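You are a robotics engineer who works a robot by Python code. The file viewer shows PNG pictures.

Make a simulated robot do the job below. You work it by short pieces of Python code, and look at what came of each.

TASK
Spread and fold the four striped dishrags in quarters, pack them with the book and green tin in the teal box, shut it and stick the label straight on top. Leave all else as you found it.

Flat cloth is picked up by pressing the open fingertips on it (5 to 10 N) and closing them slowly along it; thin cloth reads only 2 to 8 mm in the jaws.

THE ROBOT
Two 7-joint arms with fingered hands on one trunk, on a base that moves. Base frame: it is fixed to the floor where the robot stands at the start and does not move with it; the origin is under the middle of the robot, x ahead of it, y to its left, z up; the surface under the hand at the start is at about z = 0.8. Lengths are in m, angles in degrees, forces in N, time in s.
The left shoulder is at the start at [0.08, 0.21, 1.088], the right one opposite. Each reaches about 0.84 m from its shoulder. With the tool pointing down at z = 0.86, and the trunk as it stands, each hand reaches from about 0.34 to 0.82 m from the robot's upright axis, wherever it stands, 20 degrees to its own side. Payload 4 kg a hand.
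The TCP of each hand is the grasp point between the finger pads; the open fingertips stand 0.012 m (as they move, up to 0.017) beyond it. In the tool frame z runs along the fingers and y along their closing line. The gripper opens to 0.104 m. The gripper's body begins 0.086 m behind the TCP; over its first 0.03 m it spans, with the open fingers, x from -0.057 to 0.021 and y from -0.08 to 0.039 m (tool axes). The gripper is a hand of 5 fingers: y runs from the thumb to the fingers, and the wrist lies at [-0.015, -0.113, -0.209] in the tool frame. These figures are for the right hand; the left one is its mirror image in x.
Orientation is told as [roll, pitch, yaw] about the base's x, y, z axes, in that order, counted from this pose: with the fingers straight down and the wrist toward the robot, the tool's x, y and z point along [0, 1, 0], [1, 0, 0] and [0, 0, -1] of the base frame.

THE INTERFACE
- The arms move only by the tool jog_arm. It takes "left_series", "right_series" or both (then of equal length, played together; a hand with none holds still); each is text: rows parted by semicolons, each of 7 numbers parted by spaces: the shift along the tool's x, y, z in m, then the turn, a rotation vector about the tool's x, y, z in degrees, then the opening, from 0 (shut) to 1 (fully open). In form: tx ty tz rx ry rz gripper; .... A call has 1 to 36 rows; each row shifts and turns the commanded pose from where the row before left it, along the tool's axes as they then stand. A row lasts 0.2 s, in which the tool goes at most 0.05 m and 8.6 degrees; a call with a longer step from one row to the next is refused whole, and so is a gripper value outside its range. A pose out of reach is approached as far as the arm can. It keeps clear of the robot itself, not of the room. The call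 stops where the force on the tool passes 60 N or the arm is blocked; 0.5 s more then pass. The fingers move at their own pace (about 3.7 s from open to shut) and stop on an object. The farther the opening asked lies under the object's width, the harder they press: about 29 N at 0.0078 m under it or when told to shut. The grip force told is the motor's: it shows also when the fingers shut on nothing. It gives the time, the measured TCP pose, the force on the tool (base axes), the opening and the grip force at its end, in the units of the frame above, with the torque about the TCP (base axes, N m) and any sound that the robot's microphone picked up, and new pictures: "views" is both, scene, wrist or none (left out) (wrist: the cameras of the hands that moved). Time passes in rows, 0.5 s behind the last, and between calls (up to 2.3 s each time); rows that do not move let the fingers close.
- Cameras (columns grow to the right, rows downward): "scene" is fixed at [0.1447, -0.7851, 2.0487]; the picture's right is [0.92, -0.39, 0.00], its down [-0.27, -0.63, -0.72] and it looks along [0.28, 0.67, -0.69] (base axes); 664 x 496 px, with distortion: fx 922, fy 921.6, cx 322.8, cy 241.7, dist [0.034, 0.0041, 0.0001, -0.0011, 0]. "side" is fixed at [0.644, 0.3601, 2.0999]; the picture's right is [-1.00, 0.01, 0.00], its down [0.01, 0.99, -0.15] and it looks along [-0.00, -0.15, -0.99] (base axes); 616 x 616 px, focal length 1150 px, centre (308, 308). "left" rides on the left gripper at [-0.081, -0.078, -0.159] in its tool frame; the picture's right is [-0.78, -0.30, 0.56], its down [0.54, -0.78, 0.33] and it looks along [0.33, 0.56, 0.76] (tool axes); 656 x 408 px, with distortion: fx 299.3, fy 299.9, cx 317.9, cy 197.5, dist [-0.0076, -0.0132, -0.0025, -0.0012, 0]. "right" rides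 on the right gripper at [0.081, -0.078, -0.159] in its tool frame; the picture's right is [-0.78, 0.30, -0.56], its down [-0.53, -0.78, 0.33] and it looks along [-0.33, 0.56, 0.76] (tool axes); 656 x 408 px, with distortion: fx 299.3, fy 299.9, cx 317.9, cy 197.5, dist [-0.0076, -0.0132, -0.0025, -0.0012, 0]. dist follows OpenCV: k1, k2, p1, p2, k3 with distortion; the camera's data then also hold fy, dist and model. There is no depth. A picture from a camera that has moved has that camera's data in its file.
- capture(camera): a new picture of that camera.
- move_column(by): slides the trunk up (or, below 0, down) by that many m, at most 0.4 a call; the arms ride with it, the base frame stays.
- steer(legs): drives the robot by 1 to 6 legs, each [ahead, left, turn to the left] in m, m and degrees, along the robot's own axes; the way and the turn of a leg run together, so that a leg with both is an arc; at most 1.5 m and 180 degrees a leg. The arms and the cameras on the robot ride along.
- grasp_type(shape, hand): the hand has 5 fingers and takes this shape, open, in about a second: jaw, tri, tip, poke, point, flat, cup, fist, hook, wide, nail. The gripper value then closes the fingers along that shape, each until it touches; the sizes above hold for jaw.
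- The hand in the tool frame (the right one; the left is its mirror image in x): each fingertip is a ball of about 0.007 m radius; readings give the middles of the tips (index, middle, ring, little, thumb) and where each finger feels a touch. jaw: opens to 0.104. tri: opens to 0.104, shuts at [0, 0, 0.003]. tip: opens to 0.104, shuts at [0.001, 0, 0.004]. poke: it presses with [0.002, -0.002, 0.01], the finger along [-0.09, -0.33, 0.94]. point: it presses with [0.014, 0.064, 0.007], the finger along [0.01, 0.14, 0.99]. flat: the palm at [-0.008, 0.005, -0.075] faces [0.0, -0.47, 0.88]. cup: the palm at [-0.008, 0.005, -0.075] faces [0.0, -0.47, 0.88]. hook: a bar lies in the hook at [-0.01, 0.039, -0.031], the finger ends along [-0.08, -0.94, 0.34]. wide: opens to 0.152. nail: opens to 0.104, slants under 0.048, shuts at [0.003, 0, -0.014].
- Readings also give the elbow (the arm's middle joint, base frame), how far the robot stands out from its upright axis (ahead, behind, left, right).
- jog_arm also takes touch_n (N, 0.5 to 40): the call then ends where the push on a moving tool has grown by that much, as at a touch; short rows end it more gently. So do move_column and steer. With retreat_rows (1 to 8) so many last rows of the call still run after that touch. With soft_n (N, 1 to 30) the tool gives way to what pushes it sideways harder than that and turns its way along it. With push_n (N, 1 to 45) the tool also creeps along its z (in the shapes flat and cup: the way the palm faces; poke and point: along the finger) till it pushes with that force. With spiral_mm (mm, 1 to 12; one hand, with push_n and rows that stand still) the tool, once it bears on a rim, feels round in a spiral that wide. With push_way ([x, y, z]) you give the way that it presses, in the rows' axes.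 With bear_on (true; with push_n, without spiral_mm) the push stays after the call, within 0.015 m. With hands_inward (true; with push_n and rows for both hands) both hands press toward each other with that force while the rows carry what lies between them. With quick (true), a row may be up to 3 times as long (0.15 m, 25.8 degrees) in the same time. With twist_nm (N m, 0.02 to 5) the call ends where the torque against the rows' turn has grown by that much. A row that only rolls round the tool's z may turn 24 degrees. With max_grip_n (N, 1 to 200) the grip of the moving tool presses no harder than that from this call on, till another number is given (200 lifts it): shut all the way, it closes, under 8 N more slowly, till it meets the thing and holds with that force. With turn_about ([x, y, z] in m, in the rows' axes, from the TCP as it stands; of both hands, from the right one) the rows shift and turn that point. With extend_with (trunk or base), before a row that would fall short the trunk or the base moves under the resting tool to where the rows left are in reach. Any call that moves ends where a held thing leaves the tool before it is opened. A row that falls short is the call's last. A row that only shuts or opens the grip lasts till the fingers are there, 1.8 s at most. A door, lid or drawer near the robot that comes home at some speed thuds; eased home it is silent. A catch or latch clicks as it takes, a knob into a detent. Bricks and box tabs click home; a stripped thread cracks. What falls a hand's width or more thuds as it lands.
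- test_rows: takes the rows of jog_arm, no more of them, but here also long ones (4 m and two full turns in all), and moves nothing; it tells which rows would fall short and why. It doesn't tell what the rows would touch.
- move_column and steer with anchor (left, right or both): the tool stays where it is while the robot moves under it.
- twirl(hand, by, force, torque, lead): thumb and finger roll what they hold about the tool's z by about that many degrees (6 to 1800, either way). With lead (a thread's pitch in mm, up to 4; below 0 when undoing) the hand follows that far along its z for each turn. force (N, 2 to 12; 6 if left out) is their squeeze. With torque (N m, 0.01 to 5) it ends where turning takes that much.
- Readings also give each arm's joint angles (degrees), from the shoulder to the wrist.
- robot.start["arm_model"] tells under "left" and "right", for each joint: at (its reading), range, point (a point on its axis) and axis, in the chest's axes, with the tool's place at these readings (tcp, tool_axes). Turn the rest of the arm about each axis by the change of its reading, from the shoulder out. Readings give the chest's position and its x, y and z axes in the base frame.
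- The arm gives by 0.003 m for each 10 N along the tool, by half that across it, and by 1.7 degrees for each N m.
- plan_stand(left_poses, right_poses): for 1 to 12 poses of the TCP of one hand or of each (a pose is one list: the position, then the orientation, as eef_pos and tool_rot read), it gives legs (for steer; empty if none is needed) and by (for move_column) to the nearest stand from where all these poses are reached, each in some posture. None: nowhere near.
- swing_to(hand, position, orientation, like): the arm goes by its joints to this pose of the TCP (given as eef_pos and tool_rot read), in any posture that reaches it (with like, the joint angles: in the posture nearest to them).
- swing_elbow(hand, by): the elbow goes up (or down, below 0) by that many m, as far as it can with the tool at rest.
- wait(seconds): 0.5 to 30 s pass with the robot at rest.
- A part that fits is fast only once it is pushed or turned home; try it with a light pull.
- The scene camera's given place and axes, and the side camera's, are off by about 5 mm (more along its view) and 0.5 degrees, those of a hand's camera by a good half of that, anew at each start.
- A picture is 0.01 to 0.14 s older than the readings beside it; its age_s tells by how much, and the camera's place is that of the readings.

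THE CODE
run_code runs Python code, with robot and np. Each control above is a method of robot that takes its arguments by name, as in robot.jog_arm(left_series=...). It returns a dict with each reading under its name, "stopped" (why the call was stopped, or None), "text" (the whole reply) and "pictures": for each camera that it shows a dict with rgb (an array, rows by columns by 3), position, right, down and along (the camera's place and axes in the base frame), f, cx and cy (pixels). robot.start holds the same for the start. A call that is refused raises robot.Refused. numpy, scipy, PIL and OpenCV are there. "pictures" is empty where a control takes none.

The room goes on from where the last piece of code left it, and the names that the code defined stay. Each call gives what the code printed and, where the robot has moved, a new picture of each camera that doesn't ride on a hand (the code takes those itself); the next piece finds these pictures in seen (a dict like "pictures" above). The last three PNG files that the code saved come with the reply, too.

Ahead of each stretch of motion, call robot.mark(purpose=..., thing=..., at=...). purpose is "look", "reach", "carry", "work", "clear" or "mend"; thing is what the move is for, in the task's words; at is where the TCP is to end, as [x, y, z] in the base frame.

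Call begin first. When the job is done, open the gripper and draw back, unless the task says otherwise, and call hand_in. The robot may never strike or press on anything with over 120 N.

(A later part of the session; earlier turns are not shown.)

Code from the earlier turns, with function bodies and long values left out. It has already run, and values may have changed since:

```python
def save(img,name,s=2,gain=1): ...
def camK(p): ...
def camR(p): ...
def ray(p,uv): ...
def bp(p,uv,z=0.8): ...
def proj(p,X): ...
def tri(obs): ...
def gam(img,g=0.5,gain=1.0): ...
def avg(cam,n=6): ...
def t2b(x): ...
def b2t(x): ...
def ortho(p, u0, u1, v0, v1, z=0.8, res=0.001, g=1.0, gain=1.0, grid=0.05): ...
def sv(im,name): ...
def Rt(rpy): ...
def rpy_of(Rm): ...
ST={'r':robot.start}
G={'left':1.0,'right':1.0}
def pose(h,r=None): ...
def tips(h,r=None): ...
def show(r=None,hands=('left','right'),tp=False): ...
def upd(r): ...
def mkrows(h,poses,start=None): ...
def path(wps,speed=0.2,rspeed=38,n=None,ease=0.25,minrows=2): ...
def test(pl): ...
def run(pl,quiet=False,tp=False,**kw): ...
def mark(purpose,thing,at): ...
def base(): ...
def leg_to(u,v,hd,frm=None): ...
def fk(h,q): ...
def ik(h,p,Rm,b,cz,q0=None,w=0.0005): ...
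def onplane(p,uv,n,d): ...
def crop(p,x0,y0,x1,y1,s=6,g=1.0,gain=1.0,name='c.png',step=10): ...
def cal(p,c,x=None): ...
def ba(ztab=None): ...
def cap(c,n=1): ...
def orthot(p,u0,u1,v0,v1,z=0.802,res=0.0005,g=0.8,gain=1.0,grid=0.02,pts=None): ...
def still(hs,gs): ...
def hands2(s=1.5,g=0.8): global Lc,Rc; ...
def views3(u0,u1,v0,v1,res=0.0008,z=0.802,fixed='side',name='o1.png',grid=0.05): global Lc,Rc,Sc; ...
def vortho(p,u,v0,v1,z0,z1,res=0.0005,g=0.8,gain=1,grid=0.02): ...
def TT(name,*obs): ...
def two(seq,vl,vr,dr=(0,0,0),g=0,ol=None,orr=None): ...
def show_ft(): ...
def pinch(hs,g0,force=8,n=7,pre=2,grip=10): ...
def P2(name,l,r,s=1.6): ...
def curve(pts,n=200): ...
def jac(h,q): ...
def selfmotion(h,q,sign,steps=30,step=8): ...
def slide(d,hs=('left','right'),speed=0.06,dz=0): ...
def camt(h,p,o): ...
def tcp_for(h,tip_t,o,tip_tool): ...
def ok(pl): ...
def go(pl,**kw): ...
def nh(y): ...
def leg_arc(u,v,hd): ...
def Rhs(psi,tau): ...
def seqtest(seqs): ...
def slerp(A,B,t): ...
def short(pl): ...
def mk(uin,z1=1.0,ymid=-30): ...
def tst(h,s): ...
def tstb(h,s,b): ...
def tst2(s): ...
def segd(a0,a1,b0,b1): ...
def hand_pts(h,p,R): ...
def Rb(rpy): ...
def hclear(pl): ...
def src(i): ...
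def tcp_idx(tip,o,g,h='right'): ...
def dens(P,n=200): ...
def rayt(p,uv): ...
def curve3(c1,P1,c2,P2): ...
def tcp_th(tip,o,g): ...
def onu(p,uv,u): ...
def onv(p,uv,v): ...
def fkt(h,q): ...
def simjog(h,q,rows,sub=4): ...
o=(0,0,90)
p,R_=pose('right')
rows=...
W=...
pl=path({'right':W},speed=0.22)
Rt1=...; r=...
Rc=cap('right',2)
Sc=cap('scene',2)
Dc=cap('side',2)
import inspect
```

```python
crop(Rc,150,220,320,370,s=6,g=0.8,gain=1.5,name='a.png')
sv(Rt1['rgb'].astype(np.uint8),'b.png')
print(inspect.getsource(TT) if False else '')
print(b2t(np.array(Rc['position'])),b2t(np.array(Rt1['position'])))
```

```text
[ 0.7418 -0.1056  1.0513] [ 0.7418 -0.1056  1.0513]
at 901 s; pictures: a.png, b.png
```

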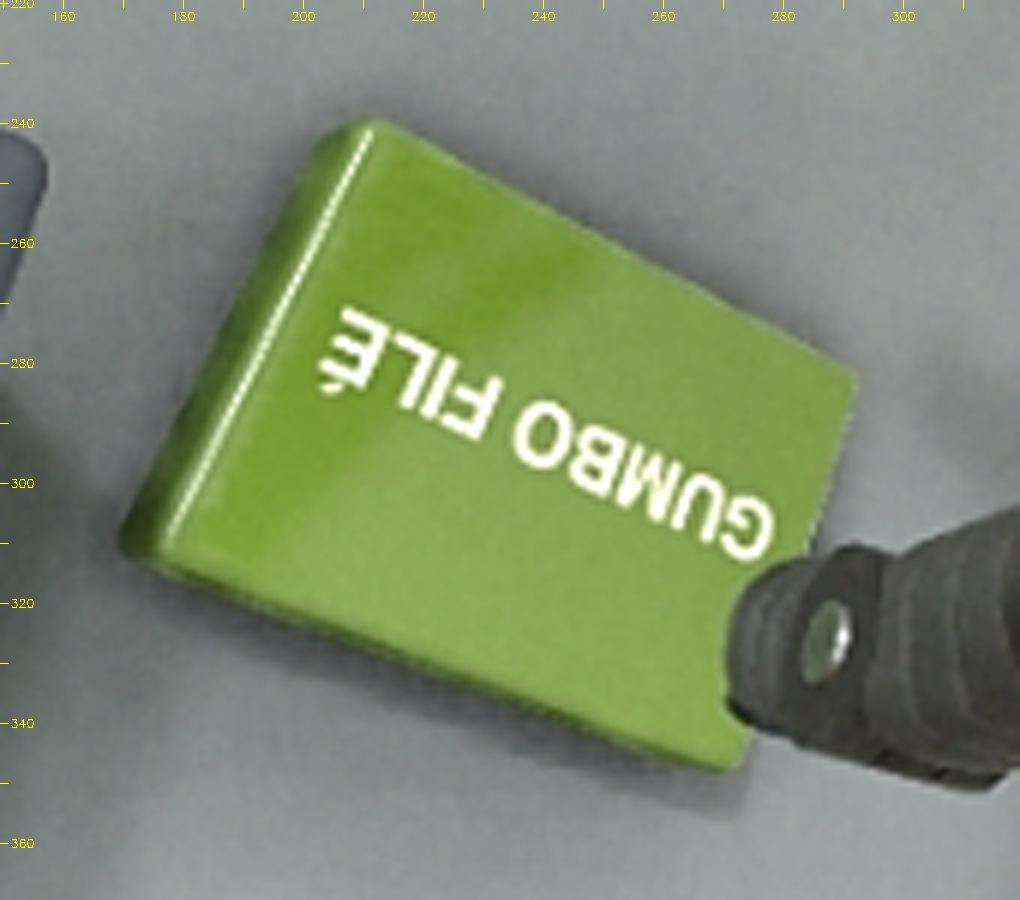

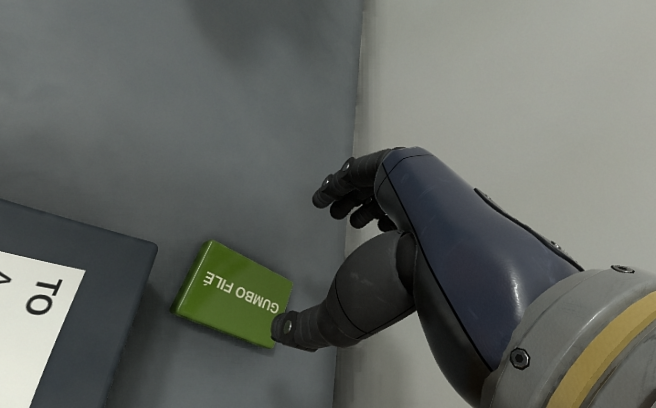

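```python
def bpt(p,uv,z): return b2t(np.array(bp(p,uv,z)))
for uv in [(169.5,309),(203,243)]: print('bot',bpt(Rc,uv,0.80))
for z in (0.812,0.816,0.82,0.825):
    print(z,[np.round(bpt(Rc,uv,z)[:2],4).tolist() for uv in [(175,313),(211,238),(293,281),(271,349)]])
for p,o in [((0.858,-0.074,0.8115),(-10,0,80)),((0.858,-0.074,0.8115),(-8,0,80)),((0.855,-0.074,0.8115),(-12,0,80)),((0.855,-0.074,0.8115),(-6,0,80))]:
    pl=path({'right':[(p,o,0.56)]},speed=0.1)
    print(p,o,ok(pl), camt('right',np.array(p),o))
```

```text
bot [ 0.8132 -0.0943  0.8   ]
bot [ 0.8231 -0.0397  0.8   ]
0.812 [[0.8143, -0.0969], [0.8243, -0.037], [0.9123, -0.0527], [0.9004, -0.1127]]
0.816 [[0.8131, -0.097], [0.823, -0.0382], [0.9095, -0.0535], [0.8977, -0.1126]]
0.82 [[0.8119, -0.0972], [0.8216, -0.0393], [0.9066, -0.0544], [0.8951, -0.1124]]
0.825 [[0.8103, -0.0973], [0.8199, -0.0407], [0.903, -0.0555], [0.8917, -0.1123]]
(0.858, -0.074, 0.8115) (-10, 0, 80) True [ 0.7387 -0.1322  0.954 ]
(0.858, -0.074, 0.8115) (-8, 0, 80) True [ 0.7437 -0.133   0.9577]
(0.855, -0.074, 0.8115) (-12, 0, 80) True [ 0.7309 -0.1313  0.9502]
(0.855, -0.074, 0.8115) (-6, 0, 80) True [ 0.7458 -0.1339  0.9612]
at 901 s; pictures: scene, side
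```

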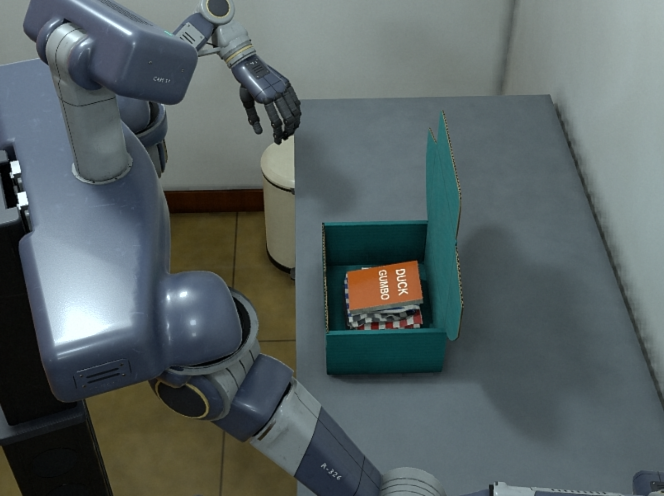

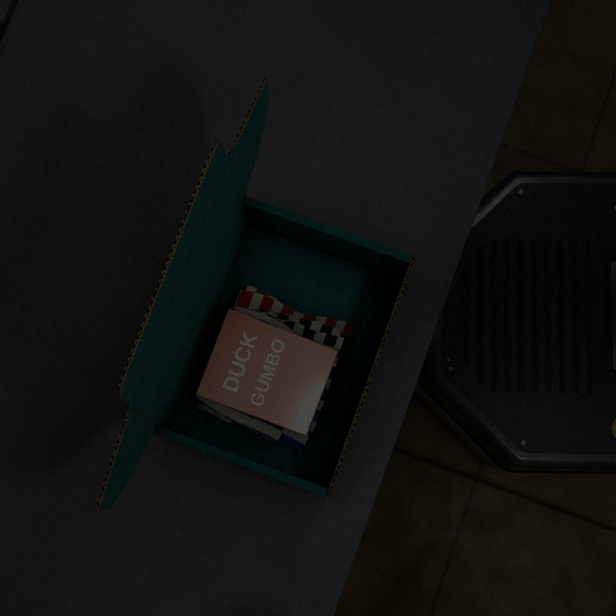

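```python
mark('reach','green tin',(0.855,-0.074,0.8115))
pl=path({'right':[((0.858,-0.074,0.865),(-8,0,80),0.56),((0.856,-0.074,0.835),(-8,0,80),0.56)]},speed=0.12)
print(ok(pl)); r=go(pl,tp=True)
Rt2=cap('right',2); sv(Rt2['rgb'].astype(np.uint8),'a.png')
```

```text
True
t 902.5 stopped: None | base [0.1509 0.1532] 19.4 chest z 1.2303
  right [ 0.8557 -0.0737  0.8356] [-8.   0.4 79.8] F [ 0.7 -0.8  0.3] w 0.0868 gf 0.0 q [  42   60  -22   25   57  -80 -102] elb [ 0.53 -0.12  1.06]
    tips [[0.8594, -0.0239, 0.8302], [0.8762, -0.0266, 0.8328], [0.8919, -0.0289, 0.8393], [0.905, -0.0318, 0.8563], [0.8468, -0.1226, 0.8329]]
  > right joints allow a turn about the tool's z of: [190.0, -10.0]
at 903 s; pictures: scene, side, a.png
```

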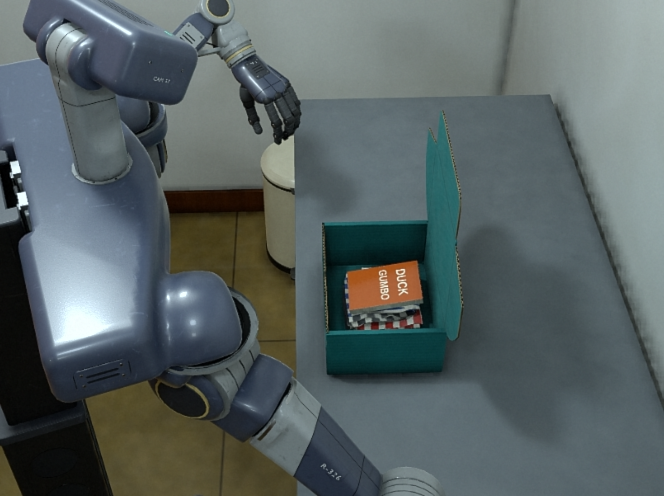

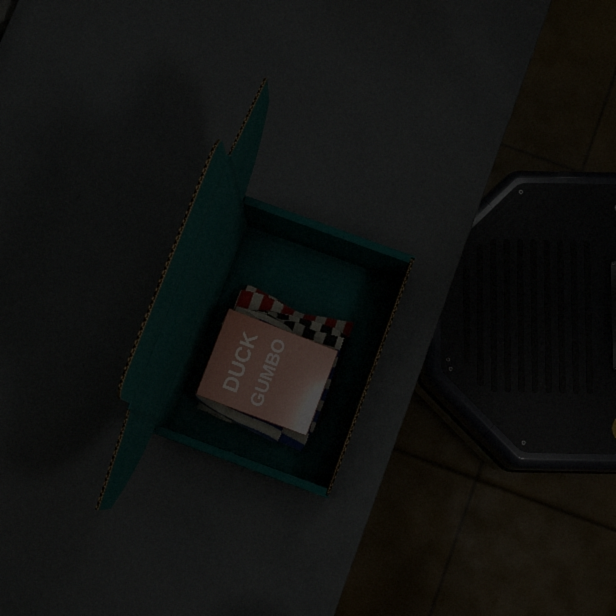

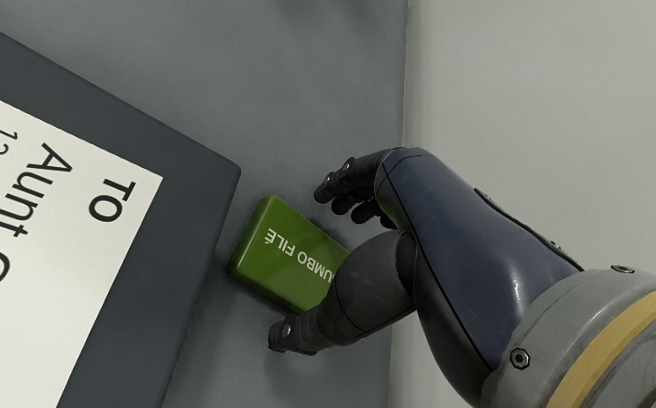

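```python
crop(Rt2,210,170,360,360,s=5,g=0.8,gain=1.5,name='a.png')
TT('lab far-left',(Rt1,(85.5,269.5)),(Rt2,(162.5,177.5)))
TT('disp far-left',(Rt1,(158,244)),(Rt2,(241,165)))
TT('E accent',(Rt1,(204.5,284)),(Rt2,(266,241)))
```

```text
lab far-left [ 0.7502 -0.087   0.8719] [[0.1, 0.0], [-0.1, -0.1]]
disp far-left [ 0.7762 -0.0662  0.8719] [[-0.4, -0.3], [0.5, 0.4]]
E accent [ 0.8274 -0.0736  0.817 ] [[-0.2, -0.3], [0.3, 0.3]]
at 903 s; pictures: a.png
```

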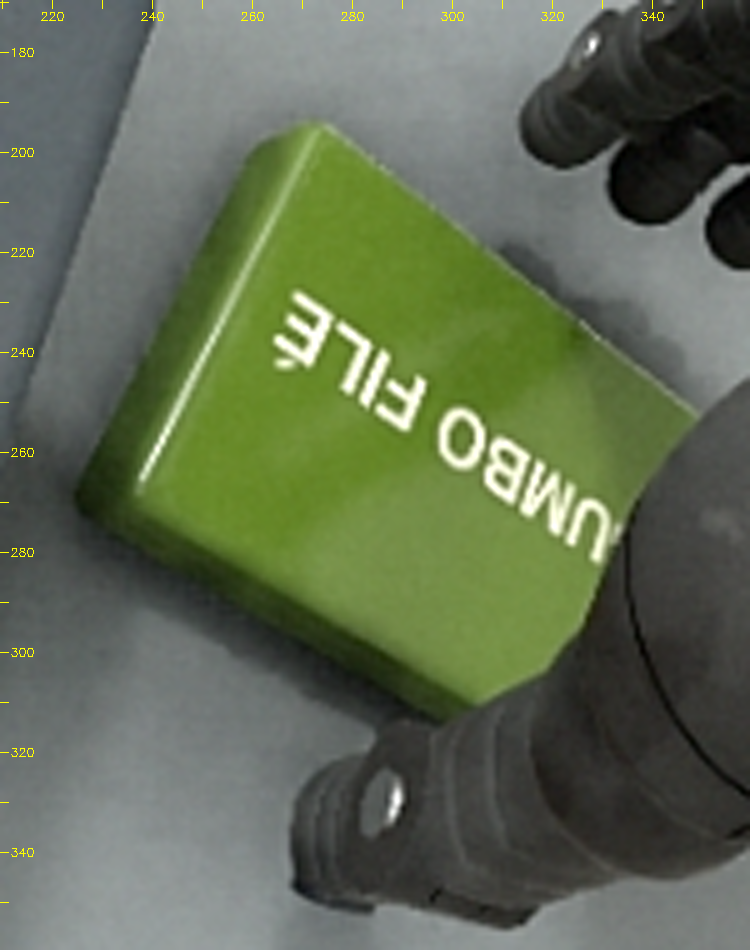

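```python
pl=path({'right':[((0.858,-0.0745,0.8135),(-7,0,80),0.54)]},speed=0.05)
print(ok(pl)); r=go(pl,tp=True,touch_n=6)
p,Rr=pose('right')[:2] if len(pose('right'))>=2 else (None,None)
print(pose('right'))
```

```text
True
t 904.1 stopped: None | base [0.1509 0.1532] 19.4 chest z 1.2303
  right [ 0.8582 -0.0742  0.8128] [-7.2  0.  79.9] F [-0.6  0.4  0.7] w 0.0834 gf 0.0 q [  40   63  -21   14   58  -76 -107] elb [ 0.54 -0.11  1.08]
    tips [[0.8616, -0.0258, 0.8082], [0.8782, -0.0293, 0.8103], [0.8928, -0.0308, 0.8157], [0.9071, -0.0338, 0.8327], [0.8499, -0.1228, 0.8095]]
  > right joints allow a turn about the tool's z of: [190.0, 0.0]
(array([ 0.8582, -0.0742,  0.8128]), array([[-0.9767,  0.1754,  0.1234],
       [ 0.174 ,  0.9845, -0.022 ],
       [-0.1253,  0.    , -0.9921]]))
at 904 s; pictures: scene, side
```

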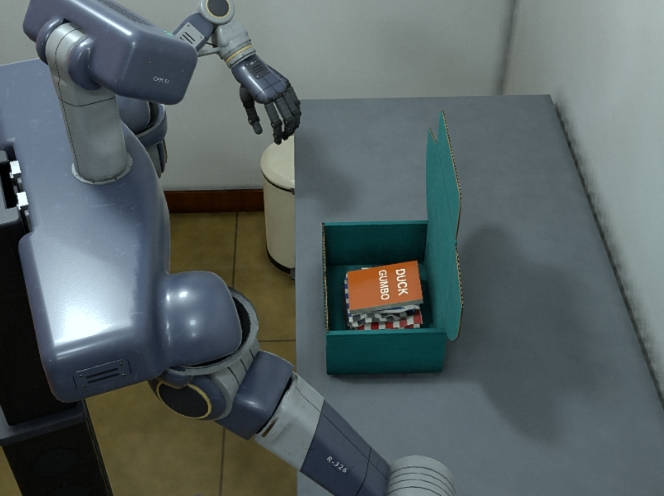

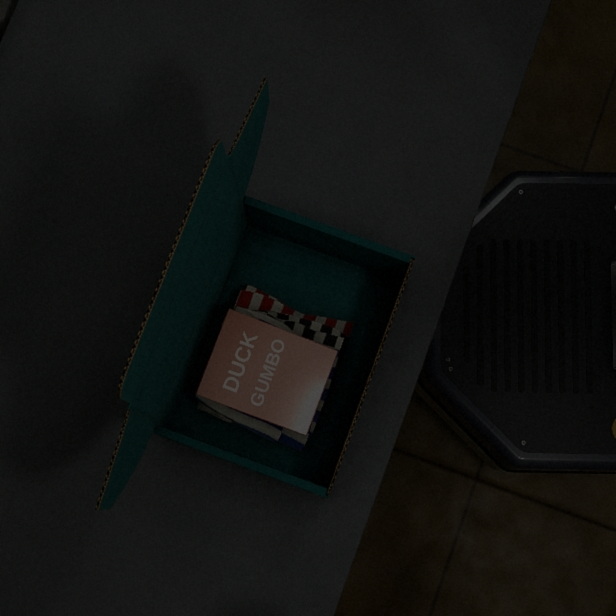

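```python
r=robot.jog_arm(right_series="0 0 0 0 0 0 0.25; 0 0 0 0 0 0 0.25; 0 0 0 0 0 0 0.25",max_grip_n=12); upd(r); G['right']=0.25
show(r,hands=('right',),tp=True)
print(r['text'][-900:])
Rt3=cap('right',2); sv(Rt3['rgb'].astype(np.uint8),'a.png')
```

```text
t 905.7 stopped: None | base [0.1509 0.1532] 19.4 chest z 1.2303
  right [ 0.8582 -0.074   0.813 ] [-7.2  0.  79.9] F [-0.3  0.3  1.1] w 0.0535 gf 12.2 q [  40   63  -21   14   58  -76 -107] elb [ 0.54 -0.11  1.08]
    tips [[0.8586, -0.039, 0.8083], [0.8752, -0.0418, 0.8103], [0.8915, -0.0471, 0.8147], [0.9035, -0.0524, 0.8296], [0.8508, -0.1092, 0.8096]]
  > left_mean force: [-1.68, 1.66, 0.44]
  > right_mean force: [-0.35, 0.47, 1.2]
  > right_touch: [[0.0057, 0.0301, 0.0046], [-0.0106, 0.0293, 0.004], [-0.0276, 0.0277, 0.0013], -, [0.0001, -0.0309, 0.0027]]
  > right joints allow a turn about the tool's z of: [190.0, 0.0]
ot: [-7.2, 0.0, 58.6]
right_contact_force: [-0.2, 0.4, 1.1]
right_mean force: [-0.35, 0.47, 1.2]
right_ft_torque: [-0.04, 0.04, 0.16]
right_grip_width: 0.0535
right_grip_force: 12.2
right_shape: wide
right_fingertips: [[0.0063, 0.0345, 0.0039], [-0.0107, 0.0347, 0.0041], [-0.0281, 0.0323, 0.0018], [-0.0426, 0.0292, -0.0114], [0.0015, -0.0359, 0.0032]]
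right_touch: [[0.0057, 0.0301, 0.0046], [-0.0106, 0.0293, 0.004], [-0.0276, 0.0277, 0.0013], -, [0.0001, -0.0309, 0.0027]]
right_joint angles: [40.0, 63.0, -21.1, 13.8, 58.2, -76.4, -107.3]
right_elbow: [0.461, -0.301, 1.078]
right joints allow a turn about the tool's z of: [190.0, 0.0]
trunk travel left (down, up): [-0.606, 0.234]
robot x, y, heading: [0.1962, 0.0879, -1.9]
stands out: [0.65, 0.27, 0.67, 0.61]
chest position: [0.2014, 0.0899, 1.2303]
chest axes: [[0.9995, -0.0306, -0.0022], [0.0306, 0.9995, -0.0004], [0.0023, 0.0003, 1.0]]
at 906 s; pictures: scene, side, a.png
```

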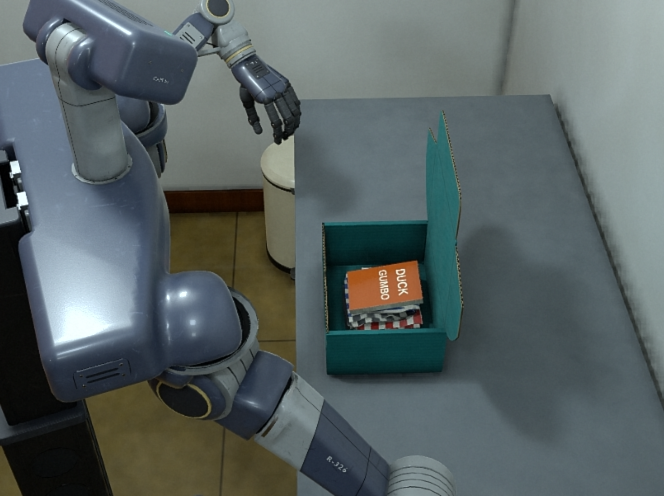

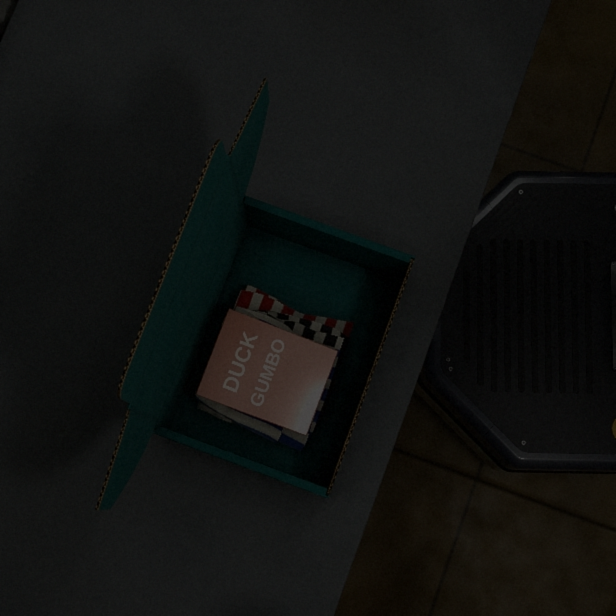

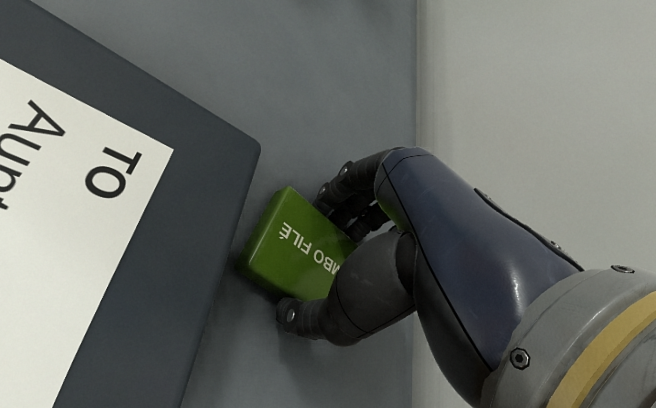

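```python
mark('carry','green tin',(0.548,0.465,0.866))
pl=path({'right':[((0.858,-0.070,0.85),(-7,0,80),None),((0.84,-0.055,0.915),(-7,0,80),None),((0.78,-0.04,0.955),(-6,0,80),None),((0.70,-0.02,0.965),(-5,0,80),None)]},speed=0.16)
print(ok(pl),len(pl['right'])); r=go(pl,tp=True)
Rt4=cap('right',3); sv(Rt4['rgb'].astype(np.uint8),'a.png')
```

```text
True 11
t 908.9 stopped: None | base [0.1509 0.1532] 19.4 chest z 1.2307
  right [ 0.6998 -0.022   0.9649] [-4.9 -0.2 80.4] F [ 1.1  0.2 -1.3] w 0.0535 gf 12.1 q [  59   41  -32   89   62 -107  -66] elb [ 0.44 -0.14  1.  ]
    tips [[0.6997, 0.013, 0.9606], [0.7164, 0.0104, 0.9619], [0.7316, 0.0069, 0.9668], [0.7455, -0.0002, 0.98], [0.694, -0.0576, 0.9622]]
  > right_touch: [[0.0061, 0.0293, 0.0044], [-0.0102, 0.0293, 0.0034], [-0.0264, 0.0281, 0.0006], -, [-0.001, -0.0312, 0.0029]]
  > right joints allow a turn about the tool's z of: [140.0, -130.0]
  off goal right [-0.0002 -0.002  -0.0001]
at 909 s; pictures: scene, side, a.png
```

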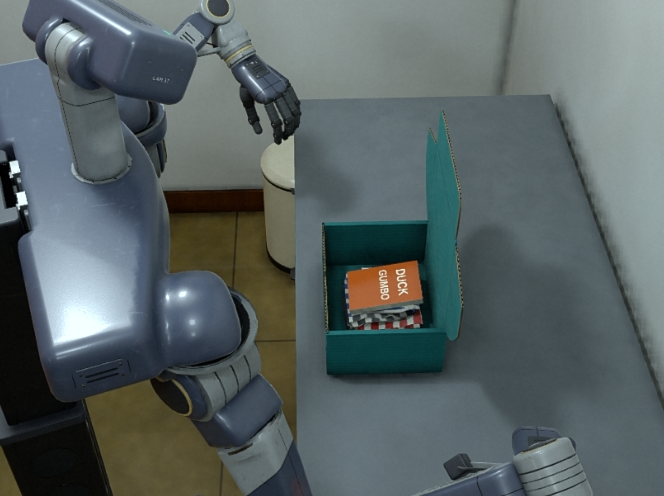

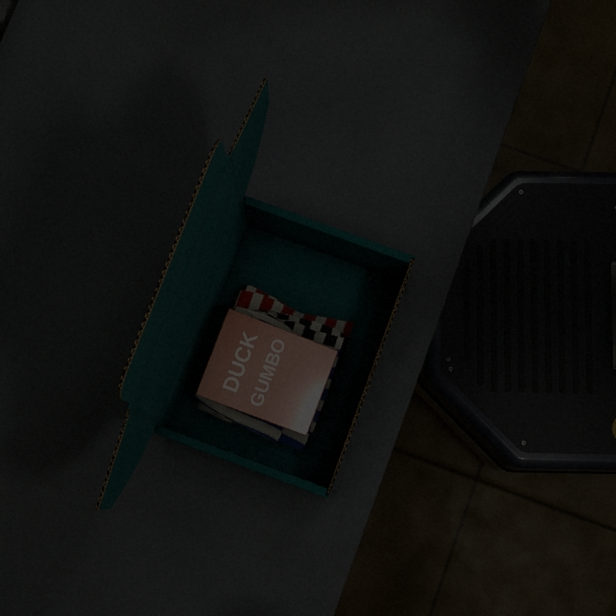

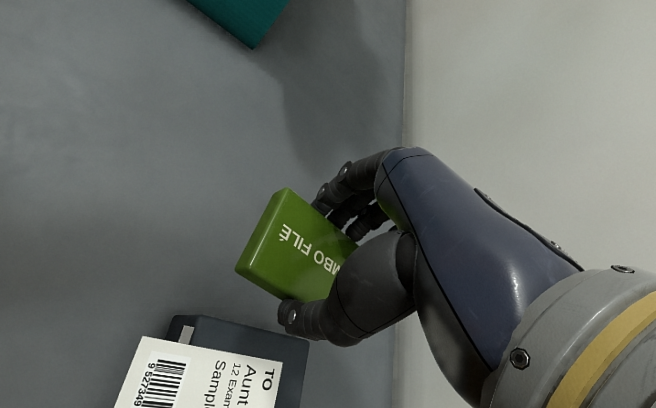

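```python
print([np.round(bpt(Dc,uv,0.85),3).tolist() for uv in [(229,309),(338,349),(307,435),(196,396)]])
pl=path({'right':[((0.62,0.04,0.965),(-3,0,83),None),((0.552,0.11,0.96),(0,0,87),None),((0.538,0.28,0.96),(0,0,90),None),((0.543,0.43,0.95),(0,0,90),None),((0.546,0.462,0.905),(0,0,90),None)]},speed=0.22)
print(ok(pl),len(pl['right']))
if ok(pl): r=go(pl,tp=True)
Rt5=cap('right',2); sv(Rt5['rgb'].astype(np.uint8),'a.png')
```

```text
[[0.614, 0.418, 0.85], [0.486, 0.417, 0.85], [0.485, 0.517, 0.85], [0.613, 0.519, 0.85]]
True 18
t 913.0 stopped: None | base [0.1509 0.1532] 19.4 chest z 1.231
  right [0.5469 0.4626 0.9035] [-0.   0.2 89.8] F [-0.3 -0.4 -0.1] w 0.0532 gf 11.8 q [ -3  53 -60  72  52 -65 -11] elb [0.52 0.06 1.04]
    tips [[0.5408, 0.4971, 0.8995], [0.5582, 0.4958, 0.8997], [0.574, 0.4956, 0.9036], [0.5896, 0.4917, 0.9148], [0.5468, 0.4265, 0.901]]
  > right_touch: [[0.0058, 0.0294, 0.0044], [-0.0103, 0.028, 0.0033], [-0.0274, 0.0282, 0.0002], -, [0.0001, -0.0311, 0.0026]]
  > right joints allow a turn about the tool's z of: [140.0, -70.0]
at 913 s; pictures: scene, side, a.png
```

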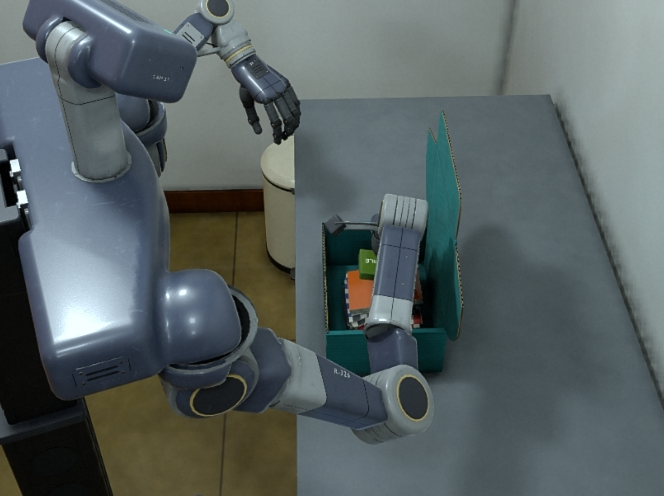

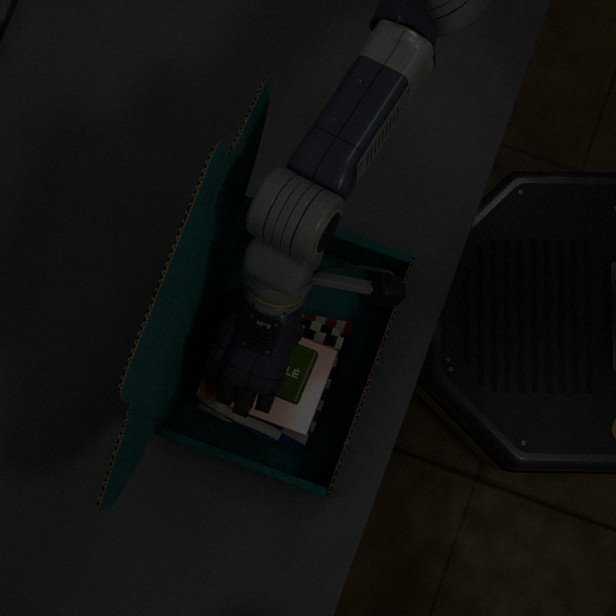

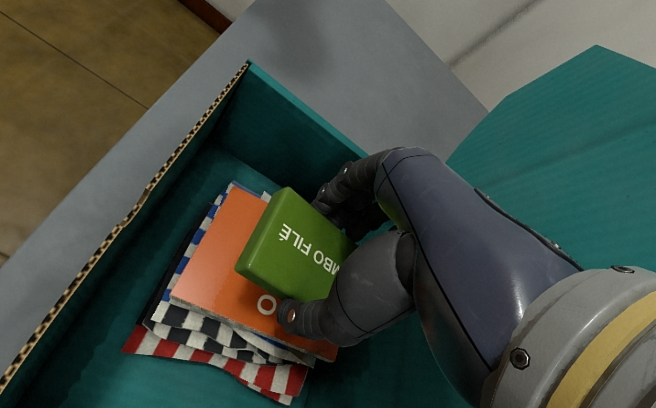

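```python
TT('book FL',(Dc,(307,435)),(Rt5,(233,184)))
TT('book FR',(Dc,(338,349)),(Rt5,(171,294)))
TT('book BR',(Dc,(229,309)),(Rt5,(335,362)))
pl=path({'right':[((0.547,0.466,0.875),(-10,0,90),None)]},speed=0.06)
print(ok(pl)); r=go(pl,quiet=True)
pl=path({'right':[((0.547,0.466,0.848),(-10,0,90),None)]},speed=0.02)
r=go(pl,tp=True,touch_n=5)
Rt6=cap('right',2); sv(Rt6['rgb'].astype(np.uint8),'a.png')
```

```text
book FL [0.4859 0.5157 0.8268] [[-0.4, -0.2], [-0.5, -0.4]]
book FR [0.4871 0.4149 0.8325] [[-0.6, -0.5], [-0.9, -0.9]]
book BR [0.6135 0.4166 0.8583] [[-0.1, -2.1], [-0.5, -3.4]]
True
t 916.7 stopped: stopped in row 10 (right hand): the force on the tool changed by as much as was asked; the commanded pose now lies on the row's line, as far along as the tool got | base [0.1509 0.1532] 19.4 chest z 1.231
  right [0.5469 0.4663 0.8543] [-10.   -0.1  90.1] F [ 0.1 -1.4  1.9] w 0.0532 gf 11.5 q [ -4  48 -66  72  38 -57  -9] elb [0.5  0.05 1.02]
    tips [[0.5413, 0.5008, 0.8494], [0.5585, 0.4996, 0.8527], [0.5737, 0.5006, 0.8582], [0.5868, 0.4955, 0.873], [0.5474, 0.4302, 0.8517]]
  > right_touch: [[0.0056, 0.0293, 0.0035], [-0.0109, 0.0282, 0.004], [-0.0271, 0.0279, -0.0001], -, [-0.0022, -0.0302, 0.003]]
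  > right joints allow a turn about the tool's z of: [130.0, -80.0]
  > stopped in row 10 (right hand): the force on the tool changed by as much as was asked; the commanded pose now lies on the row's line, as far along as the tool got
  off goal right [-0.0001  0.0003  0.0063]
at 917 s; pictures: scene, side, a.png
```

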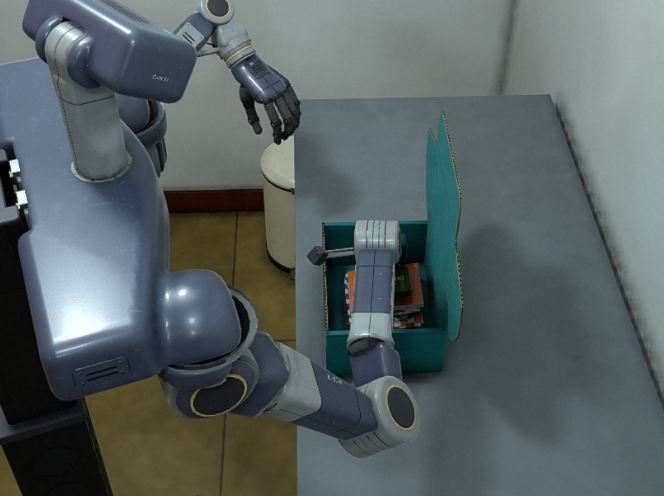

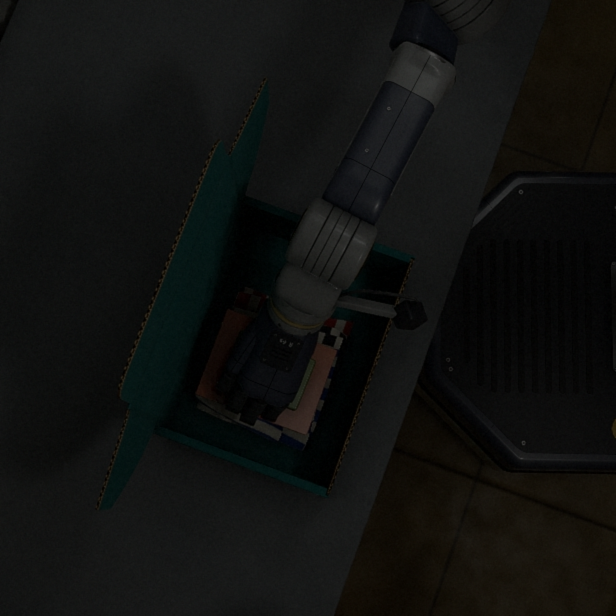

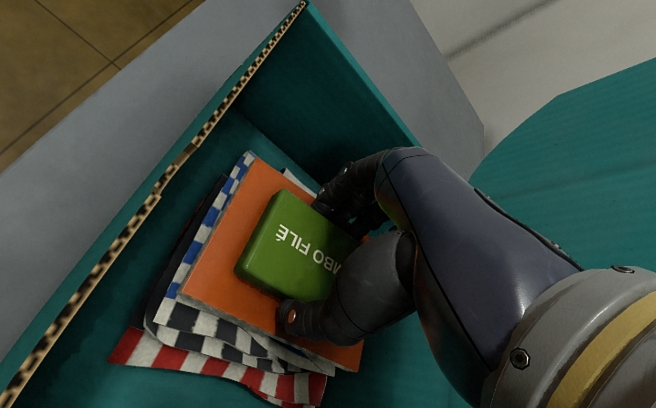

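```python
mark('clear','green tin',(0.52,0.44,0.95))
r=robot.jog_arm(right_series="0 0 0 0 0 0 0.5; 0 0 0 0 0 0 0.5"); upd(r); G['right']=0.5
pl=path({'right':[((0.543,0.465,0.90),(-10,0,90),None),((0.525,0.43,0.955),(-10,0,85),None)]},speed=0.15)
print(ok(pl)); r=go(pl,tp=True)
Rt7=cap('right',2); sv(Rt7['rgb'].astype(np.uint8),'a.png')
Lc=cap('left',2); sv(Lc['rgb'].astype(np.uint8),'b.png')
```

```text
True
t 920.3 stopped: None | base [0.1509 0.1532] 19.4 chest z 1.2312
  right [0.5253 0.4294 0.9555] [-10.3   0.2  85. ] F [ 0.9  0.5 -1.5] w 0.077 gf 0.0 q [  0  52 -63  92  36 -76   4] elb [0.52 0.04 1.04]
    tips [[0.524, 0.4745, 0.9505], [0.5407, 0.4735, 0.9534], [0.5556, 0.4725, 0.9597], [0.5681, 0.4681, 0.9758], [0.5213, 0.3831, 0.9523]]
  > right joints allow a turn about the tool's z of: [90.0, -140.0]
at 920 s; pictures: scene, side, a.png, b.png
```

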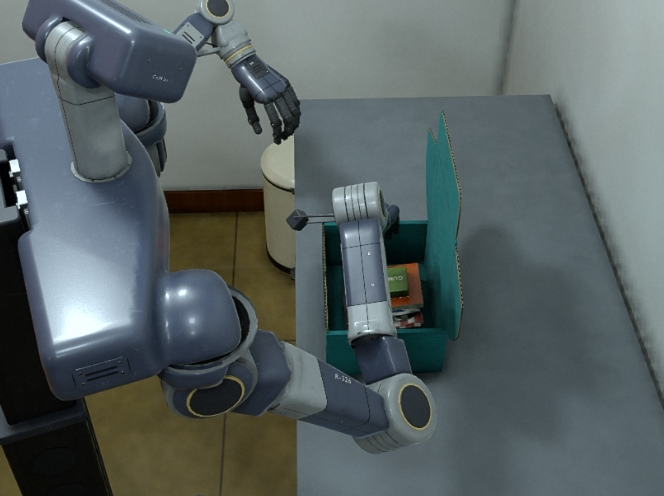

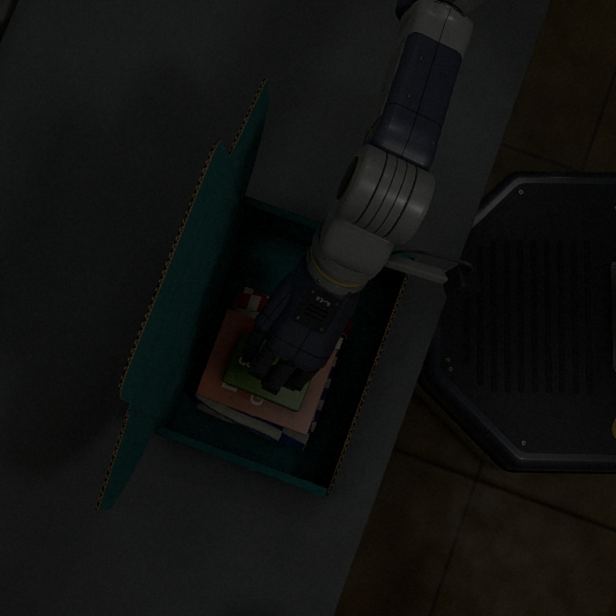

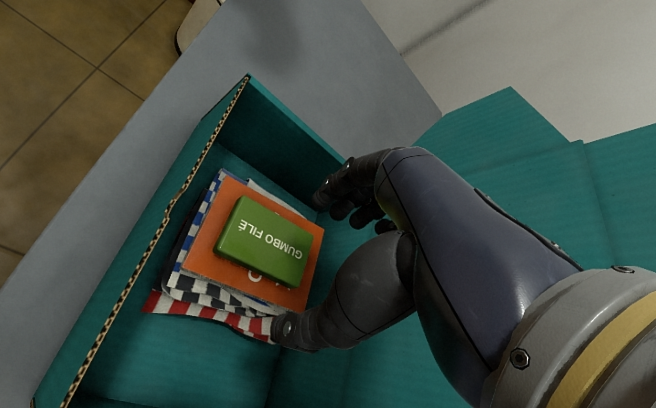

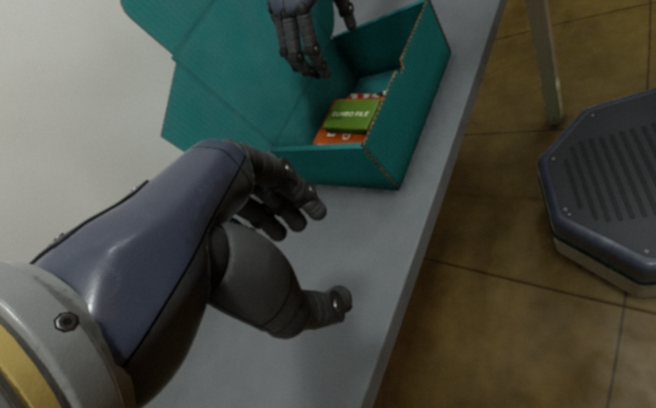

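```python
def proj_t(p,P):
    P=np.asarray(P,float); B=np.array([t2b(x) for x in P.reshape(-1,3)]) if len(P.reshape(-1,3))<50 else None
    if B is None:
        o=np.array(t2b(np.zeros(3))); M=np.array([np.array(t2b(e))-o for e in np.eye(3)]).T
        B=P.reshape(-1,3)@M.T+o
    d=B-np.array(p['position']); x=d@np.array(p['right']); y=d@np.array(p['down']); z=d@np.array(p['along'])
    x=x/z;y=y/z
    k=p.get('dist')
    if k is not None:
        k1,k2,p1,p2,k3=k; r2=x*x+y*y; f=1+k1*r2+k2*r2*r2+k3*r2**3
        x,y=x*f+2*p1*x*y+p2*(r2+2*x*x), y*f+p1*(r2+2*y*y)+2*p2*x*y
    out=np.stack([p['cx']+p['f']*x,p['cy']+p.get('fy',p['f'])*y],-1); out[z<=0.01]=-1e3
    return out
import cv2
from PIL import Image, ImageDraw
def planeview(p,O,ex,ey,x0,x1,y0,y1,res=0.0005,g=0.7,gain=1.5,grid=0.02):
    xs=np.arange(x0,x1,res if x1>x0 else -res); ys=np.arange(y0,y1,res if y1>y0 else -res)
    X,Y=np.meshgrid(xs,ys)
    P=np.array(O)+X[...,None]*np.array(ex)+Y[...,None]*np.array(ey)
    uv=proj_t(p,P).reshape(X.shape+(2,)).astype(np.float32)
    im=cv2.remap(np.asarray(p['rgb']).astype(np.float32),uv[...,0],uv[...,1],cv2.INTER_CUBIC)
    im=(np.clip(im*gain/255,0,1)**g*255).astype(np.uint8)
    I=Image.fromarray(im); D=ImageDraw.Draw(I)
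    for x in np.arange(np.ceil(min(x0,x1)/grid)*grid,max(x0,x1),grid):
        c=abs(x-x0)/res; D.line([(c,0),(c,8)],fill=(255,255,0)); D.text((c+1,8),'%.2f'%x,fill=(255,255,0))
        for y in np.arange(np.ceil(min(y0,y1)/grid)*grid,max(y0,y1),grid):
            rr=abs(y-y0)/res; D.ellipse([c-1,rr-1,c+1,rr+1],fill=(255,255,0))
    for y in np.arange(np.ceil(min(y0,y1)/grid)*grid,max(y0,y1),grid):
        rr=abs(y-y0)/res; D.text((1,rr-5),'%.2f'%y,fill=(255,255,0))
    return np.array(I)
print(Rt7.keys())
sv(planeview(Rt7,(0.635,0,0),(0,1,0),(0,0,1),0.70,0.20,1.2,0.8),'a.png')
sv(planeview(Lc,(0.635,0,0),(0,1,0),(0,0,1),0.70,0.20,1.2,0.8),'b.png')
sv(planeview(Sc,(0.637,0,0),(0,1,0),(0,0,1),0.70,0.20,1.2,0.8),'c.png')
```

```text
dict_keys(['position', 'right', 'down', 'along', 'f', 'cx', 'cy', 'fy', 'dist', 'model', 'age_s', 'rgb', 'raw'])
at 920 s; pictures: a.png, b.png, c.png
```

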